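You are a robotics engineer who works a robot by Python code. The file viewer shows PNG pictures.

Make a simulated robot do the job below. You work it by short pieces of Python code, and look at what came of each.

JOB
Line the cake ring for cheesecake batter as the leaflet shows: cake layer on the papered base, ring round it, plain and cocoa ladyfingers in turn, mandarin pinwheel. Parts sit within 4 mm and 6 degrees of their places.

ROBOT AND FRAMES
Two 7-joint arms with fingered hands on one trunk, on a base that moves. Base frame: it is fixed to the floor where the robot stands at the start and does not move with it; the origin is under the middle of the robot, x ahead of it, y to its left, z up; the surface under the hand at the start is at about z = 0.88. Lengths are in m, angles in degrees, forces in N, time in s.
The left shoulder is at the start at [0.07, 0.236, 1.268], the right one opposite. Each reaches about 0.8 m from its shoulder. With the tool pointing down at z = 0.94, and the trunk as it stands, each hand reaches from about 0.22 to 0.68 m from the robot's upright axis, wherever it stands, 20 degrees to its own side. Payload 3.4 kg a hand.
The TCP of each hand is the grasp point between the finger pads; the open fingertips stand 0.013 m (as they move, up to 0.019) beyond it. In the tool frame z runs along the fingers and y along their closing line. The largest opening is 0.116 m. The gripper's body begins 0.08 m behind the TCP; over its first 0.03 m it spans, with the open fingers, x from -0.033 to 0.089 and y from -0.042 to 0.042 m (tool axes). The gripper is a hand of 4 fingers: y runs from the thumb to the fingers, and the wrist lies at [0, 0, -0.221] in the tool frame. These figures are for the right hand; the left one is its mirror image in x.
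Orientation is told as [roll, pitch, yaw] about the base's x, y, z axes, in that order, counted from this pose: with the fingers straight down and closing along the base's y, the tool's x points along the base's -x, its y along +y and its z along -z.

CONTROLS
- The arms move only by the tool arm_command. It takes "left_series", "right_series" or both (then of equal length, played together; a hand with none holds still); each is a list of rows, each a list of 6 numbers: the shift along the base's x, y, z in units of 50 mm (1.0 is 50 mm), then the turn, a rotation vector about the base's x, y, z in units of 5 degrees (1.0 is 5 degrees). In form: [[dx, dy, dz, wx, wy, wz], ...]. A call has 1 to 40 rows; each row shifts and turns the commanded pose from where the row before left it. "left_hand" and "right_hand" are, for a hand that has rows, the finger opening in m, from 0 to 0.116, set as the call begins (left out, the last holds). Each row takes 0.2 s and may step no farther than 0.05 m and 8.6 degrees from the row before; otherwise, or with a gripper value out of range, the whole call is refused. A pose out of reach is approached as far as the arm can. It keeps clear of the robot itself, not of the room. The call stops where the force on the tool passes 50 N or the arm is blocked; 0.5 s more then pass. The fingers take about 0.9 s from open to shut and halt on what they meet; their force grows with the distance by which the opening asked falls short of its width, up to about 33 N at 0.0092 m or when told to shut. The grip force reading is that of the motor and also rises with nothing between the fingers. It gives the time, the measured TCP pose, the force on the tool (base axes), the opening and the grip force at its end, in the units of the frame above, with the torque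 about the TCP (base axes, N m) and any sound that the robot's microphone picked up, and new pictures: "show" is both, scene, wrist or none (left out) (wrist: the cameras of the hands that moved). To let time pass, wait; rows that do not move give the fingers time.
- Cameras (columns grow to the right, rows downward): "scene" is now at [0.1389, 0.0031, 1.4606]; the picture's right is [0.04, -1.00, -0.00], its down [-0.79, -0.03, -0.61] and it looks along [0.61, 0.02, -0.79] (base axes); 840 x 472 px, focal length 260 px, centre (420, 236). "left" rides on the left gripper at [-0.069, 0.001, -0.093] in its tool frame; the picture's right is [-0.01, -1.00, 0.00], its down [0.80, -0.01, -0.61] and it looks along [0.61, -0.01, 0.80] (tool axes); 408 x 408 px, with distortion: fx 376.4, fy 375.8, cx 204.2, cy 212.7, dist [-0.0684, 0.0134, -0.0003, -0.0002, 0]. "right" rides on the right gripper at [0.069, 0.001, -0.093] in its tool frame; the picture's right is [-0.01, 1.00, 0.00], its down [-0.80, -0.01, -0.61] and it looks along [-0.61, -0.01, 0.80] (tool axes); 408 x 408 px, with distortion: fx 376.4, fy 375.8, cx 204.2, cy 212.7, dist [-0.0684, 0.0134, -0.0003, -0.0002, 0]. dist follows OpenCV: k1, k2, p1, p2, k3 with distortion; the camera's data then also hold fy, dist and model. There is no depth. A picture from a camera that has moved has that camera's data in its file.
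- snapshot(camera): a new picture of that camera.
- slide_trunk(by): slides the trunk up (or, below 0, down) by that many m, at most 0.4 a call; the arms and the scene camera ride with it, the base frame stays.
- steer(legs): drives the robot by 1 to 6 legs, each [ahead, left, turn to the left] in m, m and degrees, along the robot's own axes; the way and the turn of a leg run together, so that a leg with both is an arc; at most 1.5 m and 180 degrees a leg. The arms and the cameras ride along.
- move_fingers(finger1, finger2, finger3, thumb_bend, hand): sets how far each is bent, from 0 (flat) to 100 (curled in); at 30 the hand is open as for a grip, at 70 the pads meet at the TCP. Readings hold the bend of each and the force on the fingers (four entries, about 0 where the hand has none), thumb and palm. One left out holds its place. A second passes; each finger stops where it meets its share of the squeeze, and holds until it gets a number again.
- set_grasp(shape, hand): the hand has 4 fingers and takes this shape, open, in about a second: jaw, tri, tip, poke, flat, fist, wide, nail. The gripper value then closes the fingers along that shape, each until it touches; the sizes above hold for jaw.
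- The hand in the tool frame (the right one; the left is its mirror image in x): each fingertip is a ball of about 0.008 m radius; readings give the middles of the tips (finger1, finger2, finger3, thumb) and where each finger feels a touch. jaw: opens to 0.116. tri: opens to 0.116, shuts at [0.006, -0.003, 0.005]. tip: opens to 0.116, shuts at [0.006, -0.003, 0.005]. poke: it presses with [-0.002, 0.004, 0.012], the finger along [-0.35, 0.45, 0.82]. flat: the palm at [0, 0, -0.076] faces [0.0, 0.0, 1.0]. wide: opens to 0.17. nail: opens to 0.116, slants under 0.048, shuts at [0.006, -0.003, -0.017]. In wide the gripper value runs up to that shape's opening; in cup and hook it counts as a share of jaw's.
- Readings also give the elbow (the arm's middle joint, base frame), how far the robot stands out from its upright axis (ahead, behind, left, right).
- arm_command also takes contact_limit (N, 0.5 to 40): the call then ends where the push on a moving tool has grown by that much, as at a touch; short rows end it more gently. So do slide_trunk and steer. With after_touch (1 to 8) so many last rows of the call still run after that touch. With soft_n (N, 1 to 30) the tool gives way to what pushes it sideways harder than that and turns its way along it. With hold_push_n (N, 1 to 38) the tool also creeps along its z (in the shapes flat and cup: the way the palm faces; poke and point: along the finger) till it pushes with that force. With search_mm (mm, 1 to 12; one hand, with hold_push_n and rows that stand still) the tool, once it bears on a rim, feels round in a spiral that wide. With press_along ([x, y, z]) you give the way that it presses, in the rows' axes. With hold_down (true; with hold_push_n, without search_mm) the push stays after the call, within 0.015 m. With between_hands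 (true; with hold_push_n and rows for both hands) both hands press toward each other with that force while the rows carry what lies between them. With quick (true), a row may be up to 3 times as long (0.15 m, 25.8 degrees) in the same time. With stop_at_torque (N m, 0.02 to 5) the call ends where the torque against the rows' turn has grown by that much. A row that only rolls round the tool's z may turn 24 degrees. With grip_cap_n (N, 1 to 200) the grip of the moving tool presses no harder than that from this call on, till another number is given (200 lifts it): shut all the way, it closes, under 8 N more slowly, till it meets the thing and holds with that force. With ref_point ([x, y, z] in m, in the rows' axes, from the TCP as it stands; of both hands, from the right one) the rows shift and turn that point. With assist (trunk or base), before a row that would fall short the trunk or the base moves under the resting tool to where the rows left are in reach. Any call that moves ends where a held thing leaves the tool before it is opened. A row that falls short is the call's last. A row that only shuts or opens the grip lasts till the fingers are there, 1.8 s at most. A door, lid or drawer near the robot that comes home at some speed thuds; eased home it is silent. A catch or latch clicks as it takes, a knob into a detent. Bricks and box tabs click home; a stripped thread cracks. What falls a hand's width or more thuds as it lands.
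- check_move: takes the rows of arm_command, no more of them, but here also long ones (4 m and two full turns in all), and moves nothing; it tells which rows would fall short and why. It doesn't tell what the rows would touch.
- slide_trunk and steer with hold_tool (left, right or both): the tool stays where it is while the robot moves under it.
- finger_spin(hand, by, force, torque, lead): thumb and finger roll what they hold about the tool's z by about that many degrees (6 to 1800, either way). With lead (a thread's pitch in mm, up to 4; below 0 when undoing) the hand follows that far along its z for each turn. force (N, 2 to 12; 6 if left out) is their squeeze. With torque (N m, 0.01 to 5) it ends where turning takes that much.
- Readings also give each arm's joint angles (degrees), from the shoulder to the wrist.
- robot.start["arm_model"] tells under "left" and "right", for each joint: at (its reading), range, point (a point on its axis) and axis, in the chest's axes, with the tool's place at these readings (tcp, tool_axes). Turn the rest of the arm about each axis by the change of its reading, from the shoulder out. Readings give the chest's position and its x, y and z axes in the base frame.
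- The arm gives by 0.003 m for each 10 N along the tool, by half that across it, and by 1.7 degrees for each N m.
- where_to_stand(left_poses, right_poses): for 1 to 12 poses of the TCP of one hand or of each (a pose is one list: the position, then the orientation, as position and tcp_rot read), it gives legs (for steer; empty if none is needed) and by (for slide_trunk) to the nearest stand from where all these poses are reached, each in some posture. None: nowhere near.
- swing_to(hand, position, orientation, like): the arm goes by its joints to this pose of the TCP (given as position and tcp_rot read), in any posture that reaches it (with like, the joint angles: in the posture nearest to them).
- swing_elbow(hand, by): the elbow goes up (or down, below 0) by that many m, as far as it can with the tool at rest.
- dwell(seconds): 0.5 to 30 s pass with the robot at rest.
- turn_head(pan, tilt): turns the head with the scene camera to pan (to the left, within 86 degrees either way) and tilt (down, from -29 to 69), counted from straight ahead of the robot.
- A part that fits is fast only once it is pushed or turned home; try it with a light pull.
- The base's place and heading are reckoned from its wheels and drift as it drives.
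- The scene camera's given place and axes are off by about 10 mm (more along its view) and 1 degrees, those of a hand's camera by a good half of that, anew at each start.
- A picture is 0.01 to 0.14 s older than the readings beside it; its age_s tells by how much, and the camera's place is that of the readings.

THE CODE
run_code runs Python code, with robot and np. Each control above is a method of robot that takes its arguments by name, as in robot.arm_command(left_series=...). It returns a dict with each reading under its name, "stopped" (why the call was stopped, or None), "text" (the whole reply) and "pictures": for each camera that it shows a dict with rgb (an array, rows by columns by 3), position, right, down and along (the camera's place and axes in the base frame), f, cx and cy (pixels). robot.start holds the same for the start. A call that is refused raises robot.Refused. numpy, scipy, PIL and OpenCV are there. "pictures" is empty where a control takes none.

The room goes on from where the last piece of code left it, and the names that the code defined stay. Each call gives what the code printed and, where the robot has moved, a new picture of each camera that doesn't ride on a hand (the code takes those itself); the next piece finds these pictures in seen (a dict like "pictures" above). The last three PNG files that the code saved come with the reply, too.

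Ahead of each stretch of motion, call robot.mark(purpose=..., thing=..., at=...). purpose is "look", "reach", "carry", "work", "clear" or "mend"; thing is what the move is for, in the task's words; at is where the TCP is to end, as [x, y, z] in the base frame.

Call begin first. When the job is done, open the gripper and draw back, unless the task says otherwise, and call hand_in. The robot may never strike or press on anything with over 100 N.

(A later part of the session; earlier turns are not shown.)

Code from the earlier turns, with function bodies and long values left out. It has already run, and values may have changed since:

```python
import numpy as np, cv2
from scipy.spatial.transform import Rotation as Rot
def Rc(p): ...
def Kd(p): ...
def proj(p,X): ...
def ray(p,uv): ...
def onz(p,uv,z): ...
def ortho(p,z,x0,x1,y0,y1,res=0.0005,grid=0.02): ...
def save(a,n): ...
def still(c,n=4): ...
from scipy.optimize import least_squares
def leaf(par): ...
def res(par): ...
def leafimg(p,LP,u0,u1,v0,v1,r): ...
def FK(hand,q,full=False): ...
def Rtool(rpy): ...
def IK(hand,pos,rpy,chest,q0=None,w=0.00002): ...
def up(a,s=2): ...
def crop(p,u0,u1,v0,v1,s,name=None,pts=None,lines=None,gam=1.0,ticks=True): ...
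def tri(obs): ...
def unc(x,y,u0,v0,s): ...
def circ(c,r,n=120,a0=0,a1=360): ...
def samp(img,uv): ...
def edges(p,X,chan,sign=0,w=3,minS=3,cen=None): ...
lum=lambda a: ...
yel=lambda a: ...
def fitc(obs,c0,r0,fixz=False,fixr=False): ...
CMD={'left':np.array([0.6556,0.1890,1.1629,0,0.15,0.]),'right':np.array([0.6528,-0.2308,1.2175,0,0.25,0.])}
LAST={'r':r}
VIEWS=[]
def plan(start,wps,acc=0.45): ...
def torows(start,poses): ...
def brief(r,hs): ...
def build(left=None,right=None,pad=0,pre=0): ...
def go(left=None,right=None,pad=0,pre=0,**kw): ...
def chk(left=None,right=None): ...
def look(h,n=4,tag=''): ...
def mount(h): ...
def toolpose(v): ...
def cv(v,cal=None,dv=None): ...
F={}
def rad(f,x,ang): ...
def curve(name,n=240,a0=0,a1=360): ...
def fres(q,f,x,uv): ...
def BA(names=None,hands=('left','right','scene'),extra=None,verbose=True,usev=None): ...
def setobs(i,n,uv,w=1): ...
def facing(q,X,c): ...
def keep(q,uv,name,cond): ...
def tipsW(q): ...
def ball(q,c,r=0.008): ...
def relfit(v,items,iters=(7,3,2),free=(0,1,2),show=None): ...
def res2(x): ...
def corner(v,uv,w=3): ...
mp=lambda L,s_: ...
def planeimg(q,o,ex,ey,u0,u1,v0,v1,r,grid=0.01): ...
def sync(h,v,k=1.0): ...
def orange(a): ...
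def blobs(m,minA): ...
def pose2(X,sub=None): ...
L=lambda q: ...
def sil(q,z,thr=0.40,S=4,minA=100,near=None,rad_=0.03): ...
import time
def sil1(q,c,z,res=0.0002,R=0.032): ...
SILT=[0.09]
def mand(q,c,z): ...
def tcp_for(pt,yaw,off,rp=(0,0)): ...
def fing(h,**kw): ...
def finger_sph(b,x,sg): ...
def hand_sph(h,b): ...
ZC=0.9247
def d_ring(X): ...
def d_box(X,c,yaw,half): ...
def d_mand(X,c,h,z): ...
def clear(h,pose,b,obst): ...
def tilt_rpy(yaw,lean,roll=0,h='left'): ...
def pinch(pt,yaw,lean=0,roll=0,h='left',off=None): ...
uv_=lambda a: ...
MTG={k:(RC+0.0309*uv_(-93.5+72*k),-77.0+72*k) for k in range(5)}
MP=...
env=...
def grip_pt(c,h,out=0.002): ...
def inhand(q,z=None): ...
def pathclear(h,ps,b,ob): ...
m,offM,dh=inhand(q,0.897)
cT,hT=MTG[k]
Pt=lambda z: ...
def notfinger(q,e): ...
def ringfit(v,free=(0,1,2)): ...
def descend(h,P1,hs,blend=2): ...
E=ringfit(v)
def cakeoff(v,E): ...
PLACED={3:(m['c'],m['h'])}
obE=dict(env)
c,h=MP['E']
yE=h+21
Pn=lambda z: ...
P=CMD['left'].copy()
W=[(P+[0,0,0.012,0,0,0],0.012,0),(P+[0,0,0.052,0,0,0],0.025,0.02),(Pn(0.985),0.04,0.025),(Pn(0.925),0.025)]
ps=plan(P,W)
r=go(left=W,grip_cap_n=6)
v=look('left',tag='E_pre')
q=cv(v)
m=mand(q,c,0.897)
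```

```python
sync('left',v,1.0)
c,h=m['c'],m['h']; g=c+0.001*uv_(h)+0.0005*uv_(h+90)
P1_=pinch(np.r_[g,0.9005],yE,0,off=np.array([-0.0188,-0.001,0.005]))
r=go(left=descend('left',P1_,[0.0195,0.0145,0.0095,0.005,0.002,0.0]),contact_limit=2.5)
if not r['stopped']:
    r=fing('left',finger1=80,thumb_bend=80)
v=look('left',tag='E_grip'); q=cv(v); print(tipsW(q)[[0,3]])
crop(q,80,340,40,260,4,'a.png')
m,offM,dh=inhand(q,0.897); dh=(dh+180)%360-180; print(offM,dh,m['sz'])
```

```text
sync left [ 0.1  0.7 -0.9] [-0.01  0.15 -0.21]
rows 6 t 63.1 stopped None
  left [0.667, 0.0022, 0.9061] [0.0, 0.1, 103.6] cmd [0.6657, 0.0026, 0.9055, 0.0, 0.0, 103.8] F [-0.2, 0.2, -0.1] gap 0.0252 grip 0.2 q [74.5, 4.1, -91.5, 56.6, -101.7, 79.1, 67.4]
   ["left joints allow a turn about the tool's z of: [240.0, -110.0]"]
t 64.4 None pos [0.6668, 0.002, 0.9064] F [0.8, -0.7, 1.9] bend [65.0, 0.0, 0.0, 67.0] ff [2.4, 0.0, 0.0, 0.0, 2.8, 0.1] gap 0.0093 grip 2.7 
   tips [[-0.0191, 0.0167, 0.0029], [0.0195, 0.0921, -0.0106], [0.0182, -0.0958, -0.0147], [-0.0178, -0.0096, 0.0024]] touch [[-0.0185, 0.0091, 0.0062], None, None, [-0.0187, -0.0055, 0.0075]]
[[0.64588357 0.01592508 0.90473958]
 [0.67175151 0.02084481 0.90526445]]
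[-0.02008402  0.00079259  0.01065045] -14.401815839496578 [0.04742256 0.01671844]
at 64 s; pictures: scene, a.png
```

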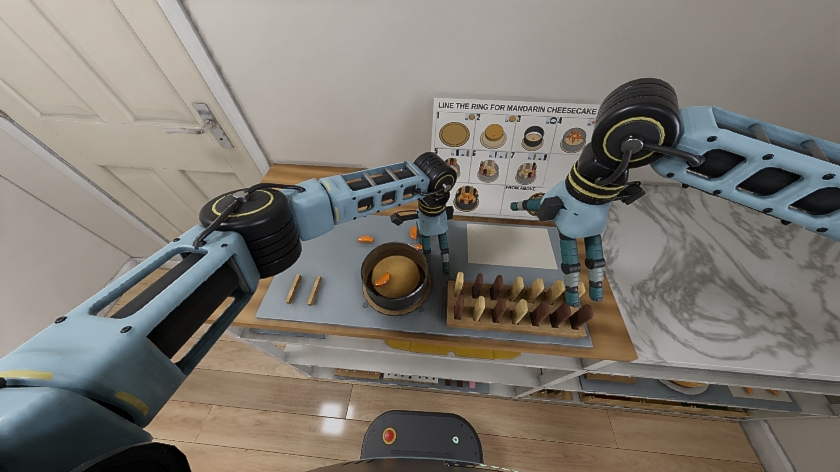

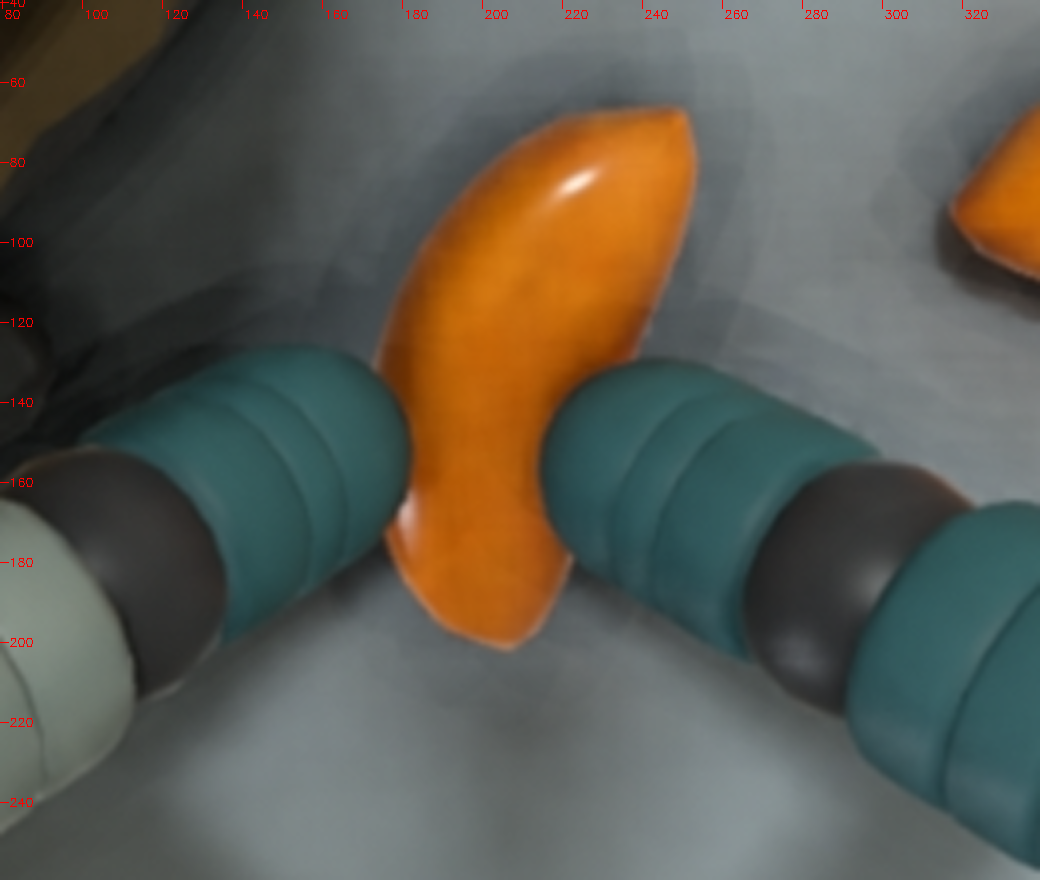

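```python
robot.mark(purpose="mend",thing="mandarin",at=[float(x) for x in P1_[:3]-[0,0,0.002]])
r=fing('left',finger1=62,thumb_bend=62)
v=look('left',tag='E_open'); q=cv(v); print(tipsW(q)[[0,3]])
crop(q,80,340,40,260,4,'a.png',lines=[ball(q,c) for c in tipsW(q)[[0,3]]])
m,offM,dh=inhand(q,0.897); dh=(dh+180)%360-180; print(m['c'],m['h'],offM,dh,m['sz'])
```

```text
t 65.7 None pos [0.6668, 0.0021, 0.9059] F [0.8, -0.1, 0.8] bend [62.0, 0.0, 0.0, 62.0] ff [0.0, 0.0, 0.0, 0.0, 0.0, 0.0] gap 0.0234 grip 0.1 
   tips [[-0.0192, 0.0191, 0.0041], [0.0195, 0.0921, -0.0106], [0.0182, -0.0958, -0.0147], [-0.0175, -0.0199, 0.0035]] touch None
[[0.64356421 0.01555593 0.90305367]
 [0.68186299 0.0231094  0.90368496]]
[0.66155729 0.01999007] 89.22794661729596 [-0.01927855  0.00057288  0.01016621] -14.422528738276924 [0.04522241 0.01809716]
at 66 s; pictures: scene, a.png
```

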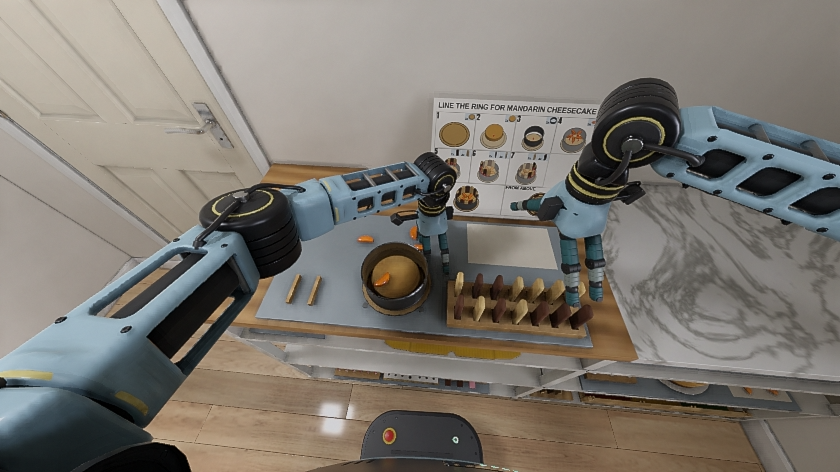

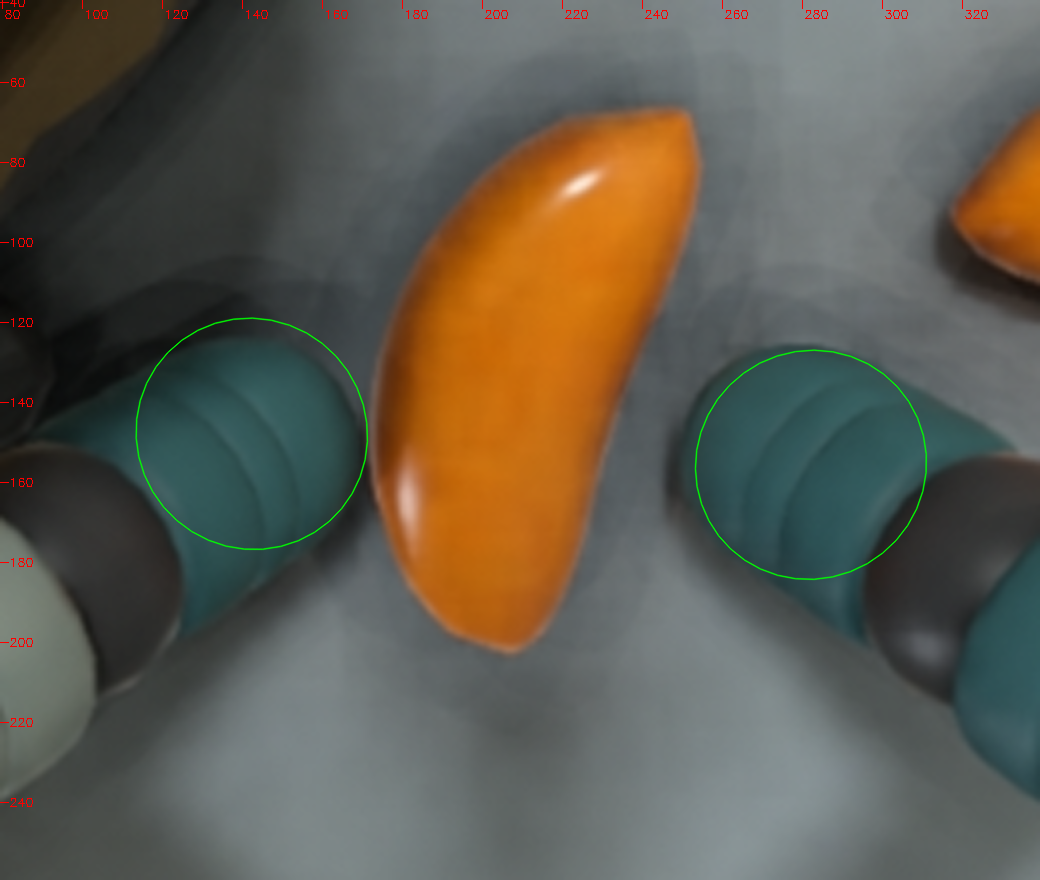

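```python
sync('left',v,0.7)
g=m['c']+0.001*uv_(m['h'])+0.0008*uv_(m['h']+90)
P1_=pinch(np.r_[g,0.8995],yE,0,2,off=np.array([-0.0188,0,0.005]))
print(clear('left',P1_,[62,0,0,62],obE))
r=go(left=descend('left',P1_,[0.0012,0.0002,-0.0008,-0.0018,-0.0026]),contact_limit=2,grip_cap_n=4.5)
r=fing('left',finger1=80,thumb_bend=80)
v=look('left',tag='E_grip'); q=cv(v); print(tipsW(q)[[0,3]])
crop(q,80,340,40,260,4,'a.png')
m,offM,dh=inhand(q,0.897); dh=(dh+180)%360-180; print(offM,dh,m['sz'])
```

```text
sync left [ 0.9 -1.2  1.7] [-0.04  0.15 -0.15]
[(4.0, 'f1', 'ring'), (5.9, 'th', 'D'), (12.5, 'f2', 'rack'), (26.0, 'f3', 'leaf')]
rows 5 t 67.3 stopped stopped in row 5 (left hand): the force on the tool changed by as much as was asked; the commanded pose now lies on the row's line, as far along as the tool got
  left [0.6652, 0.0022, 0.905] [1.7, -0.4, 103.6] cmd [0.6652, 0.0022, 0.905, 1.7, -0.4, 103.6] F [-0.4, -0.2, 0.8] gap 0.0242 grip 0.7 q [74.1, 2.7, -91.1, 53.3, -100.4, 80.1, 65.3]
   ["left joints allow a turn about the tool's z of: [230.0, -110.0]", "stopped in row 5 (left hand): the force on the tool changed by as much as was asked; the commanded pose now lies on the row's line, as far along as the tool got"]
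t 68.5 None pos [0.665, 0.0033, 0.9039] F [0.3, -0.2, 0.2] bend [66.0, 0.0, 0.0, 64.0] ff [2.2, 0.0, 0.0, 0.0, 1.9, 0.0] gap 0.0145 grip 1.9 
   tips [[-0.0193, 0.0155, 0.0029], [0.0195, 0.0921, -0.0106], [0.0182, -0.0958, -0.0147], [-0.0188, -0.0142, 0.0034]] touch [[-0.0177, 0.0094, 0.0045], None, None, [-0.0201, -0.0096, 0.0061]]
[[0.64553948 0.01821101 0.90169299]
 [0.67449289 0.02471738 0.90029389]]
[-0.01829133 -0.00100713  0.007091  ] -10.99308571130149 [0.04569082 0.01718238]
at 68 s; pictures: scene, a.png
```

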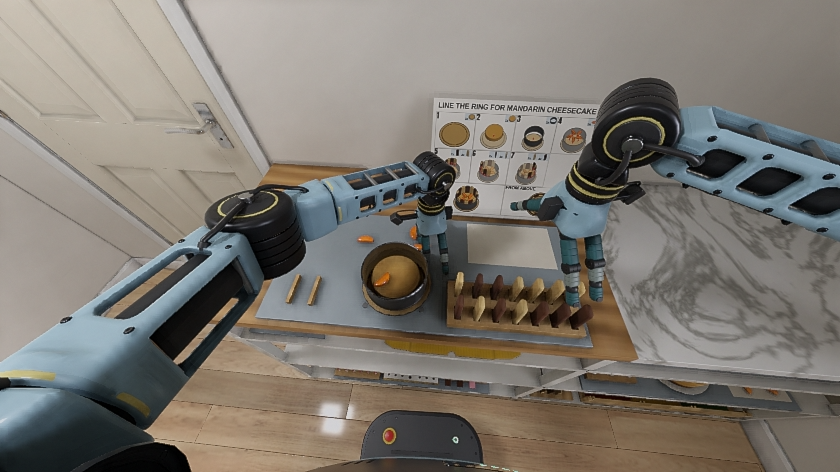

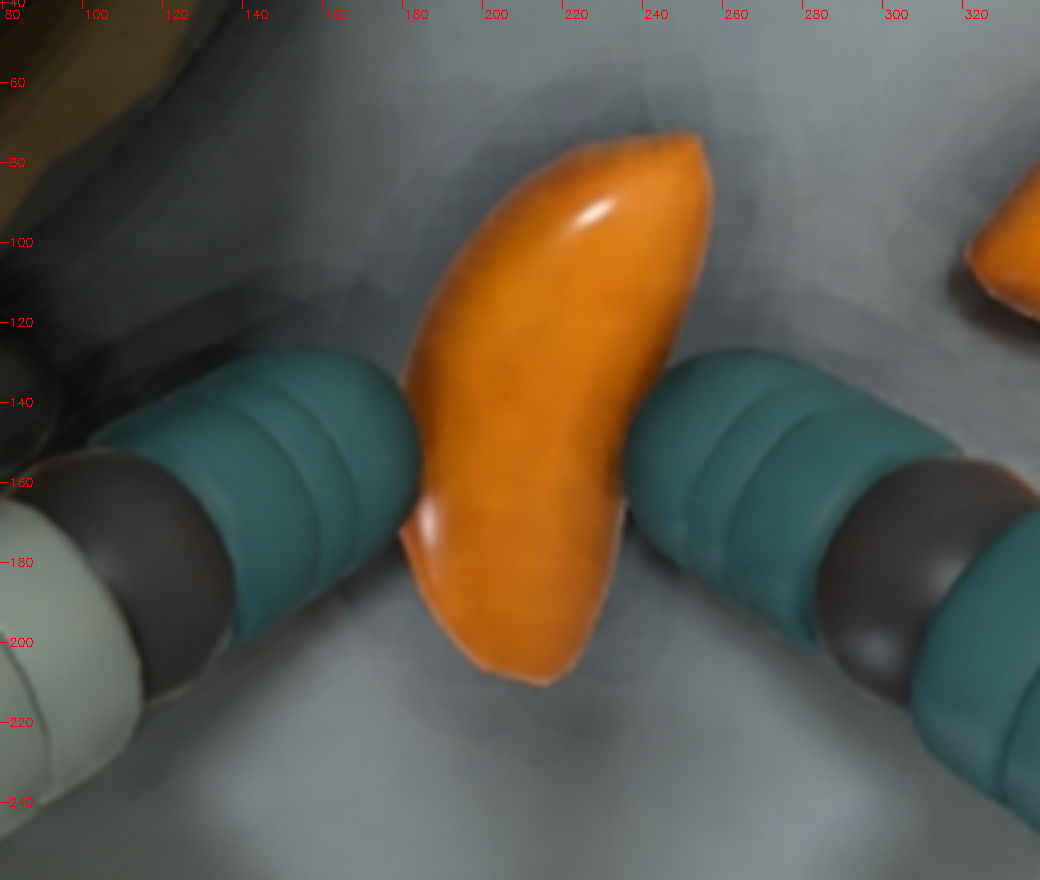

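```python
sync('left',v,0.7)
k=2; cT,hT=MTG[k]
def obP():
    ob={'ring':d_ring}
    for j,(c_,h_) in PLACED.items(): ob['m%d'%j]=(lambda X,c_=c_,h_=h_:d_mand(X,c_,h_,ZC+0.007))
    return ob
for L_ in[0,4,8,12]:
    for R_ in[0,2,4]: print(L_,R_,clear('left',pinch(np.r_[cT,ZC+0.007],hT-dh,L_,R_,off=offM),[64,0,0,62],obP()))
```

```text
sync left [ 0.   0.9 -1. ] [0.03 0.08 0.02]
0 0 [(-4.5, 'f2', 'ring'), (-2.3, 'f1', 'm3'), (3.9, 'th', 'ring'), (15.0, 'f3', 'ring')]
0 2 [(-3.0, 'f2', 'ring'), (-2.1, 'f1', 'm3'), (2.5, 'th', 'ring'), (14.3, 'f3', 'ring')]
0 4 [(-1.9, 'f1', 'm3'), (-1.4, 'f2', 'ring'), (0.9, 'th', 'ring'), (13.7, 'f3', 'ring')]
4 0 [(-2.9, 'f2', 'ring'), (-2.1, 'f1', 'm3'), (2.9, 'th', 'ring'), (16.5, 'f3', 'ring')]
4 2 [(-1.9, 'f1', 'm3'), (-1.3, 'f2', 'ring'), (1.6, 'th', 'ring'), (15.7, 'f3', 'ring')]
4 4 [(-1.7, 'f1', 'm3'), (-0.0, 'th', 'ring'), (0.3, 'f2', 'ring'), (15.1, 'f3', 'ring')]
8 0 [(-2.0, 'f1', 'm3'), (-1.3, 'f2', 'ring'), (1.8, 'th', 'ring'), (17.9, 'f3', 'ring')]
8 2 [(-1.8, 'f1', 'm3'), (0.3, 'f2', 'ring'), (0.5, 'th', 'ring'), (17.2, 'f3', 'ring')]
8 4 [(-1.5, 'f1', 'm3'), (-1.0, 'th', 'ring'), (2.0, 'f2', 'ring'), (16.3, 'f3', 'ring')]
12 0 [(-1.9, 'f1', 'm3'), (0.1, 'f2', 'ring'), (0.6, 'th', 'ring'), (17.2, 'f1', 'ring')]
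12 2 [(-1.7, 'f1', 'm3'), (-0.6, 'th', 'ring'), (1.8, 'f2', 'ring'), (18.4, 'f3', 'ring')]
12 4 [(-2.1, 'th', 'ring'), (-1.4, 'f1', 'm3'), (3.9, 'f2', 'ring'), (17.7, 'f3', 'ring')]
at 68 s; pictures: none, as the robot has not moved
```

```python
k=1; cT,hT=MTG[k]; LEAN,ROLL=8,2
Pg=CMD['left'].copy()
Pt=lambda z:pinch(np.r_[cT,z],hT-dh,LEAN,ROLL,off=offM)
W=[(Pg+[0,0,0.016,0,0,0],0.008,0.0),(Pg+[0.002,0,0.082,0,0,0],0.025,0.02),(Pt(0.985),0.04,0.02),(Pt(0.944),0.018)]
print(pathclear('left',plan(CMD['left'],W),[66,0,0,64],env))
robot.mark(purpose="carry",thing="mandarin",at=[float(x) for x in Pt(ZC+0.007)[:3]])
r=go(left=W)
print([r.get('left_'+k) for k in['bend','fingertips','finger forces','touch']])
v=look('left',tag='E_over'); E=ringfit(v); q=cv(v); print('cake',cakeoff(v,E))
crop(q,0,408,0,408,2.5,'a.png',lines=[proj(q,curve(k_)) for k_ in['C','R','skirt']],gam=0.7)
SILT[0]=0.22
z=(q['T']+q['RT']@offM)[2]; m2,offM2,dh2=inhand(q,z); print(offM,offM2,dh,dh2,m2['sz'],q['T']+q['RT']@offM,cT); save(m2['im'],'b.png')
```

```text
(5.0, 'f1', 'ring', 0)
rows 19 t 70.5 stopped stopped in row 9 (left hand): the held thing left the tool; the commanded pose is now the measured one
  left [0.6497, 0.0138, 0.9863] [2.1, 1.2, 87.9] cmd [0.6497, 0.0138, 0.9863, 2.1, 1.2, 87.9] F [0.1, 0.5, 0.0] gap 0.0087 grip 0.1 q [81.2, 11.0, -87.4, 68.8, -96.1, 87.8, 55.7]
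   ["left joints allow a turn about the tool's z of: [220.0, -120.0]", 'stopped in row 9 (left hand): the held thing left the tool; the commanded pose is now the measured one']
[[68.0, 0.0, 0.0, 65.0], [[-0.0184, 0.0117, 0.0024], [0.0195, 0.0921, -0.0106], [0.0182, -0.0958, -0.0147], [-0.0185, -0.0116, 0.002]], [0.0, 0.1, 0.1, 0.0, 0.1, 0.1], None]
dv [1.49 1.93 3.37] n [15, 32, 51] med 0.33
cake [1.03 0.17]
Traceback (most recent call last):
  File "code57", line 13, in <module>
    z=(q['T']+q['RT']@offM)[2]; m2,offM2,dh2=inhand(q,z); print(offM,offM2,dh,dh2,m2['sz'],q['T']+q['RT']@offM,cT); save(m2['im'],'b.png')
                                             ~~~~~~^^^^^
  File "code47", line 5, in inhand
    return m,q['RT'].T@(np.r_[m['c'],z]-q['T']),m['h']-np.degrees(np.arctan2(-q['RT'][1,0],-q['RT'][0,0]))
                              ~^^^^^
TypeError: 'NoneType' object is not subscriptable
at 71 s; pictures: scene, a.png
```

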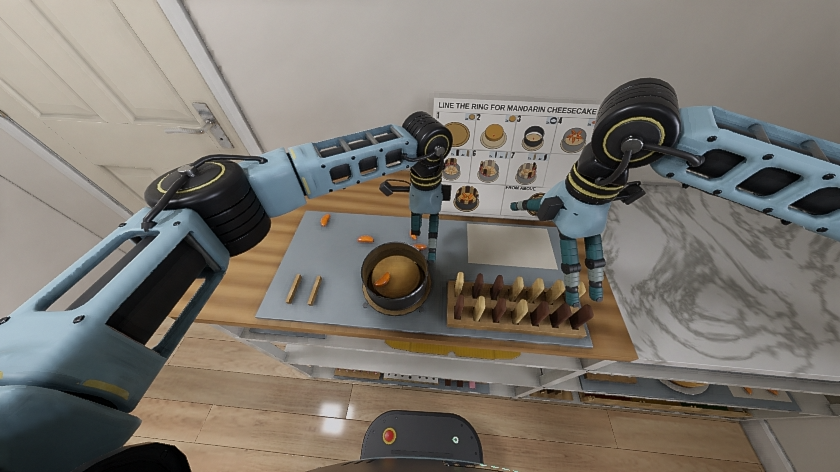

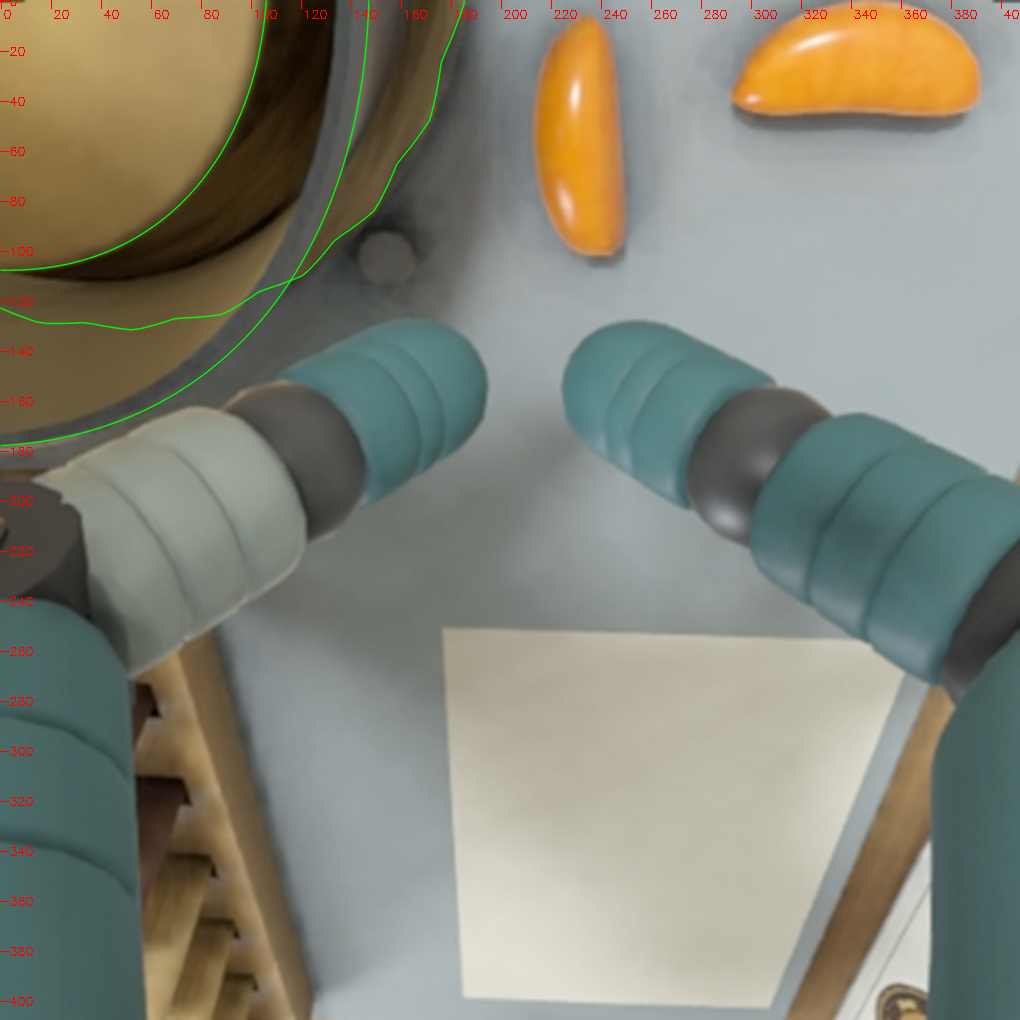

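```python
v=look('left',6,tag='E_fell'); q=cv(v); SILT[0]=0.12
crop(q,150,408,0,130,6,'a.png')
vs=look('scene',6); vr=look('right',6,tag='E_fell')
save(np.hstack([crop(vs,400,445,220,265,14),crop(vr,0,70,185,255,9)]),'b.png')
m=mand(q,np.array([0.663,0.02]),0.899); print({k:m[k] for k in m if k!='im'})
mr=mand(cv(vr),np.array([0.663,0.02]),0.899); print({k:mr[k] for k in mr if k!='im'})
print(tri([(q,proj(q,np.r_[m['c'],0.899])),(cv(vr),proj(cv(vr),np.r_[mr['c'],0.899]))]))
md=mand(q,MP['D'][0],0.897); print({k:md[k] for k in md if k!='im'})
```

```text
{'c': array([0.65873218, 0.03245204]), 'h': np.float64(95.72203543637202), 'sz': array([0.04179832, 0.0161962 ]), 'bd': np.float64(0.054973553152799656), 'cut': np.False_, 'view': np.float64(16.10632434281036)}
{'c': array([0.65915086, 0.03131742]), 'h': np.float64(96.95304900490055), 'sz': array([0.0440186 , 0.01405357]), 'bd': np.float64(0.008288120336835883), 'cut': np.False_, 'view': np.float64(46.863691686645005)}
(array([0.65908711, 0.03213253, 0.89824106]), [array([0.73, 0.21]), array([0.35, 0.11])])
{'c': array([0.70751085, 0.04638646]), 'h': np.float64(-0.23364808547030305), 'sz': array([0.04442108, 0.01918295]), 'bd': np.float64(0.11823896331248752), 'cut': np.True_, 'view': np.float64(19.90724673541125)}
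at 71 s; pictures: a.png, b.png
```

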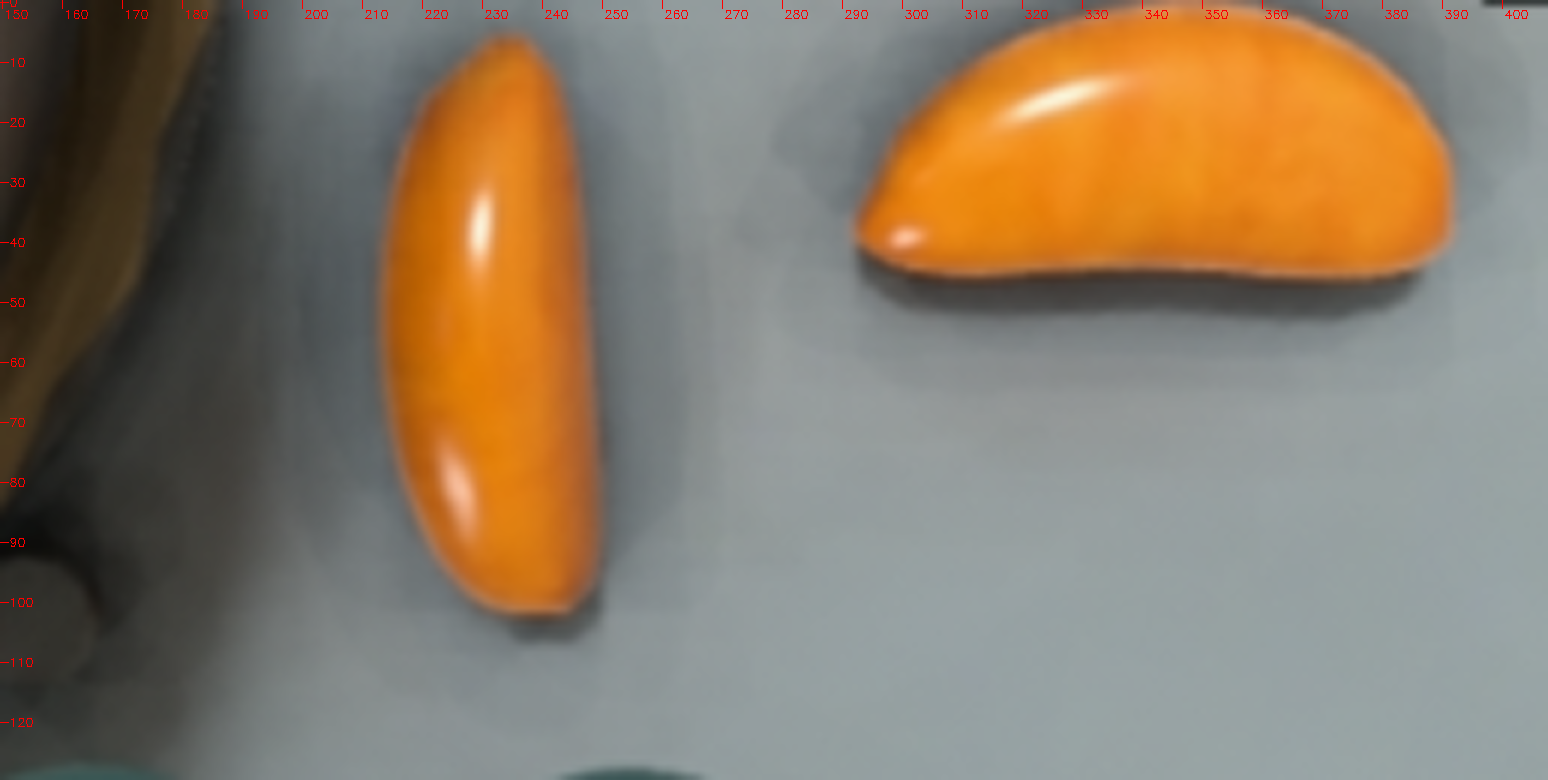

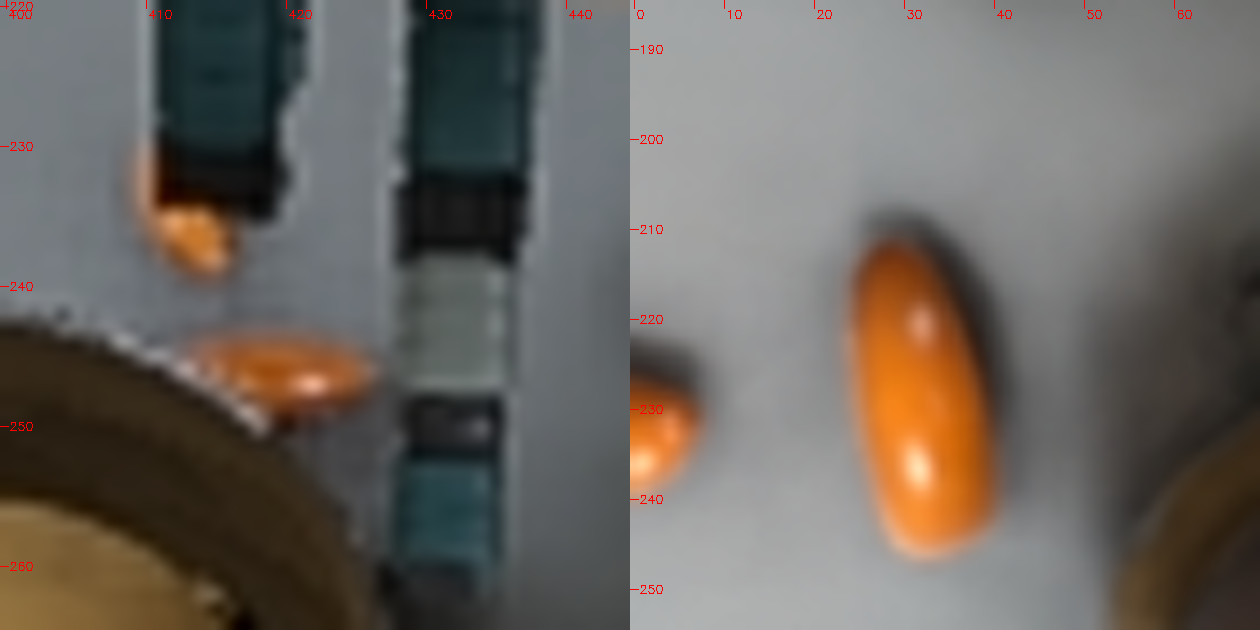

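```python
def contour_px(q,c,z,thr=0.10):
    u=proj(q,np.r_[c,z]); R_=int(0.034*q['f']/np.linalg.norm(np.r_[c,z]-q['position']))+4; S=4
    u0,v0=max(0,int(u[0])-R_),max(0,int(u[1])-R_); a=q['rgb'][v0:int(u[1])+R_,u0:int(u[0])+R_]
    if a.size==0: return None
    a=cv2.resize(a,None,fx=S,fy=S,interpolation=cv2.INTER_CUBIC).astype(float)
    m=((a[...,0]-a[...,2])>48)&(orange(a)>thr)
    n,lab,st,ce=cv2.connectedComponentsWithStats(m.astype(np.uint8)); ks=[k for k in range(1,n) if st[k,4]>100*S*S]
    if not ks: return None
    k=min(ks,key=lambda k:np.hypot(*(ce[k]-(u-[u0,v0])*S)))
    cs,_=cv2.findContours((lab==k).astype(np.uint8),cv2.RETR_EXTERNAL,cv2.CHAIN_APPROX_NONE); P=cs[0][:,0].astype(float)
    if P.min()<1 or P[:,0].max()>a.shape[1]-2 or P[:,1].max()>a.shape[0]-2: return None
    return (P+0.5)/S-0.5+[u0,v0]
_s=np.sin(np.linspace(-np.pi/2,np.pi/2,25))[:,None]; _t=np.linspace(0,2*np.pi,28,endpoint=False)[None,:]
def mshape(p):
    L,b,w,t,pw,pt,k,tl,e,zb=p
    f=np.maximum(1-_s**2,0); ct_,st_=np.cos(_t),np.sin(_t)
    y=w*f**pw*np.sign(ct_)*np.abs(ct_)**e-b*_s**2; z=t*f**pt*np.sign(st_)*np.abs(st_)**e*(1+k*ct_)+tl*y+zb*_s**2
    return np.stack([L*_s+0*y,y+1.0,z],-1).reshape(-1,3)/1000
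DIRS=np.array([uv_(a) for a in range(0,360,12)])
T=lambda tag,n=0:[w for w in VIEWS if w['tag']==tag and w['hand']=='left'][n]
data=[]
for n,vv in {'B':[21,16,T('B_pre')['i'],T('B_pre3')['i'],T('B_down')['i']],'C':[4,21,20,T('B_pre2')['i'],T('B_pre3')['i'],T('B_down')['i']],'D':[21,T('B_pre2')['i'],T('B_pre3')['i']],'E':[5,20,21,T('E_pre')['i']]}.items():
    for i in vv:
        q=cv(VIEWS[i]); P=contour_px(q,MP[n][0],0.897)
        if P is not None: data.append((n,q,(P@DIRS.T).max(0),P))
print([(d[0],d[1]['i']) for d in data])
def mproj(q,S,c,h,z=0.897,roll=0,pitch=0): return proj(q,S@Rot.from_euler('ZYX',[h,pitch,roll],degrees=True).as_matrix().T+np.r_[c,z])
def fs(x):
    S=mshape(x[:10]); out=[]
    for n,q,hob,P in data:
        e=(mproj(q,S,MP[n][0],MP[n][1])@DIRS.T).max(0)-hob; e=e-DIRS@np.linalg.lstsq(DIRS,e,rcond=None)[0]; out.append(e-x[10])
    return np.concatenate(out)
t0=time.time(); s=least_squares(fs,[22,5,9,6.5,0.5,0.5,0.2,0,0.9,0,0],diff_step=None,x_scale=[1,1,1,1,.1,.1,.1,.1,.1,1,1],max_nfev=40,loss='soft_l1'); MS=s.x[:10]; print(np.round(s.x,2),np.sqrt(np.mean(s.fun**2)),time.time()-t0)
S=mshape(MS); print(S.min(0),S.max(0))
ob=[(cv(w),contour_px(cv(w),np.array([0.659,0.032]),0.898)) for w in(v,vr)]
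for r0 in range(-180,180,20):
    def f(x):
        out=[]
        for q,P in ob:
            e=(mproj(q,S,[0.659,0.032],x[0],0.898,r0,x[1])@DIRS.T).max(0)-(P@DIRS.T).max(0); out.append(e-DIRS@np.linalg.lstsq(DIRS,e,rcond=None)[0]-s.x[10])
        return np.concatenate(out)
    s2=least_squares(f,[96,0],max_nfev=20); print(r0,np.round(s2.x,1),round(np.sqrt(np.mean(s2.fun**2)),2))
```

```text
[('B', 21), ('B', 16), ('B', 24), ('B', 28), ('B', 30), ('C', 4), ('C', 21), ('C', 20), ('C', 26), ('C', 28), ('C', 30), ('D', 21), ('E', 5), ('E', 20), ('E', 21), ('E', 37)]
[ 2.202e+01  4.830e+00  9.020e+00  7.030e+00  4.400e-01  5.000e-01
  4.000e-02  2.000e-02  9.300e-01  4.300e-01 -3.000e-01] 0.40934976404700735 1.93001127243042
[-0.02202369 -0.00816338 -0.00703085] [0.02202369 0.01001966 0.00703085]
-180 [93.6 -2.5] 2.84
-160 [94.2 -3. ] 2.68
-140 [94.7 -3.1] 2.35
-120 [95. -2.] 2.06
-100 [94.9 -0.6] 1.91
-80 [94.4 -0.3] 1.64
-60 [94.4 -1.2] 1.33
-40 [94.7 -2.5] 1.42
-20 [95.3 -3.4] 1.65
0 [95.8 -3.8] 1.62
20 [96.2 -3.5] 1.28
40 [96.2 -1.9] 0.69
60 [95.9  0.8] 0.58
80 [95.3  3.4] 1.25
100 [94.5  4.5] 1.7
120 [93.9  3.5] 2.01
140 [93.5  1.2] 2.41
160 [93.4 -1. ] 2.75
at 71 s; pictures: none, as the robot has not moved
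```

```python
sync('left',v,1.0)
cE=np.array([0.6591,0.0321]); hE=96.0; yE=122
NAIL1=np.array([-0.019,0.0205,0.014])
Pn=lambda c,z:pinch(np.r_[c,z],yE,0,0,off=NAIL1)
print(clear('left',Pn(cE-[0.009,0.001],0.905),[62,0,0,62],obE))
robot.mark(purpose="mend",thing="mandarin",at=[float(x) for x in Pn(cE,0.907)[:3]])
r=fing('left',finger1=62,thumb_bend=62)
W=[(Pn(cE,0.95),0.03,0.015),(Pn(cE,0.916),0.02)]
print(pathclear('left',plan(CMD['left'],W),[62,0,0,62],obE))
r=go(left=W)
print([r.get('left_'+k) for k in['bend','fingertips']])
v=look('left',tag='E_tip0'); q=cv(v)
crop(q,0,408,0,300,3,'a.png',lines=[proj(q,curve(k_)) for k_ in['skirt']],pts=mproj(q,S[::3],cE,hE,0.8982,50))
m=mand(q,cE,0.8982); print({k:m[k] for k in m if k!='im'})
```

```text
sync left [ 1.  -0.5  0.6] [-0.02  0.03  0.06]
[(6.3, 'f1', 'ring'), (7.4, 'th', 'D'), (31.8, 'f1', 'D'), (41.2, 'f2', 'ring')]
t 71.7 None pos [0.6512, 0.0121, 0.9874] F [0.1, -0.4, 0.5] bend [62.0, 0.0, 0.0, 62.0] ff [0.0, 0.0, 0.1, 0.0, 0.0, 0.1] gap 0.0239 grip 0.0 
   tips [[-0.0188, 0.0191, 0.0053], [0.0195, 0.0921, -0.0106], [0.0182, -0.0958, -0.0147], [-0.0188, -0.0199, 0.0039]] touch None
(14.2, 'th', 'D', 6)
rows 7 t 73.8 stopped None
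  left [0.6884, 0.0266, 0.9297] [-0.2, -0.3, 122.5] cmd [0.6866, 0.0269, 0.93, 0.0, 0.0, 122.0] F [-0.4, -1.5, 0.1] gap 0.0241 grip 0.1 q [76.6, 5.7, -89.5, 54.3, -100.8, 81.6, 82.0]
   ["left joints allow a turn about the tool's z of: [250.0, -90.0]"]
[[62.0, 0.0, 0.0, 62.0], [[-0.0191, 0.0199, 0.0056], [0.0195, 0.0921, -0.0106], [0.0182, -0.0958, -0.0147], [-0.0188, -0.0199, 0.0039]]]
{'c': array([0.65911188, 0.03890757]), 'h': np.float64(-94.5061887408923), 'sz': array([0.03278939, 0.01544754]), 'bd': np.float64(0.04484948252992438), 'cut': np.False_, 'view': np.float64(20.001114188767257)}
at 74 s; pictures: scene, a.png
```

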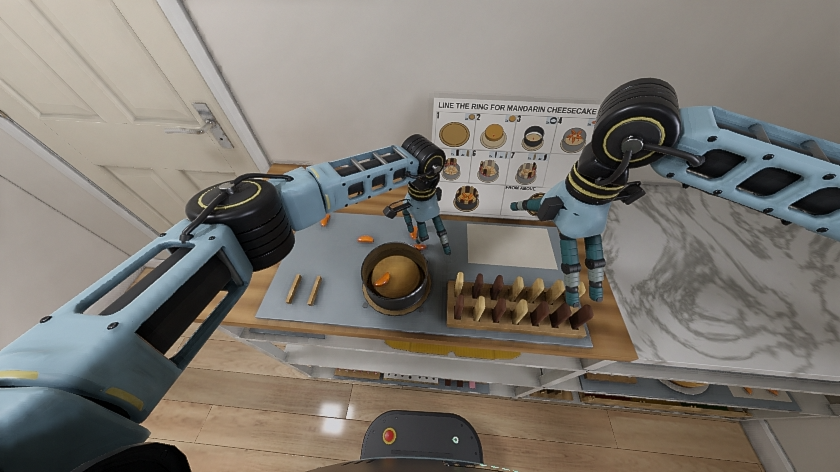

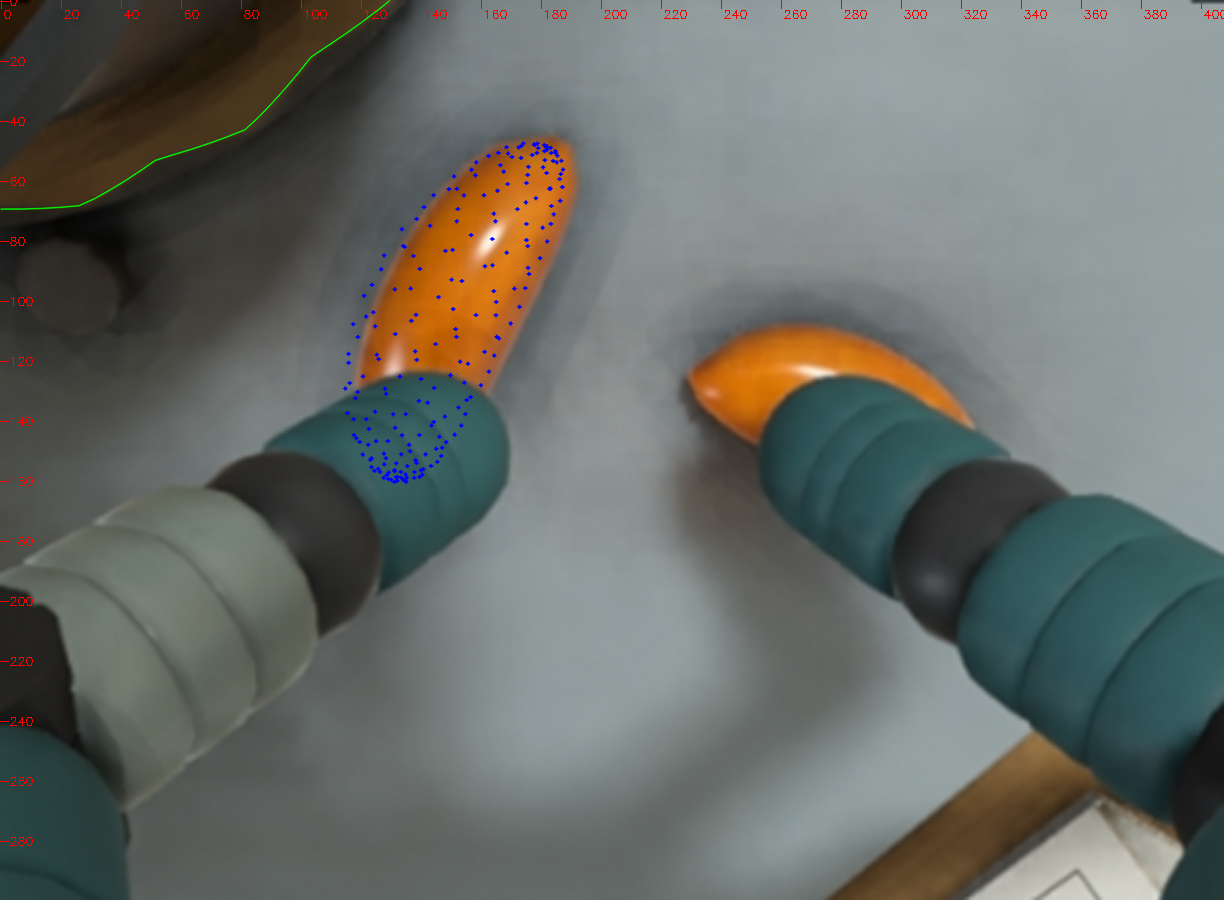

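```python
sync('left',v,0.6)
P1_=Pn(cE+[-0.0015,0.0],0.9045)
ps=descend('left',P1_,[0.0075,0.0045,0.003,0.0015,0.0,-0.001])
rows=torows(CMD['left'],ps); d=uv_(186)
rows+=[[float(d[0]*0.0027/0.05),float(d[1]*0.0027/0.05),dz/0.05,0,0,0] for dz in(-0.0006,-0.0003,0.0)]+[[0,0,0.008/0.05,0,0,0]]
r=robot.arm_command(left_series=rows,contact_limit=2,after_touch=4); LAST['r']=r
CMD['left']=np.r_[r['left_position'],r['left_tcp_rot']]; brief(r,['left'])
v=look('left',tag='E_tip1'); q=cv(v); vr=look('right',tag='E_tip1')
crop(q,0,408,0,300,3,'a.png'); crop(vr,0,70,185,255,9,'b.png')
```

```text
sync left [ 1.6 -0.5 -0.5] [-0.23 -0.21  0.56]
t 76.9 stopped None
  left [0.6768, 0.0258, 0.9257] [-0.2, -0.2, 122.5] cmd [0.6768, 0.0258, 0.9257, -0.2, -0.2, 122.5] F [-0.3, 0.8, 0.2] gap 0.024 grip 0.2 q [76.2, 7.8, -89.9, 59.0, -101.3, 81.4, 84.6]
   ["left joints allow a turn about the tool's z of: [250.0, -90.0]", 'a touch in row 6; it went on from row 7']
at 77 s; pictures: scene, a.png, b.png
```

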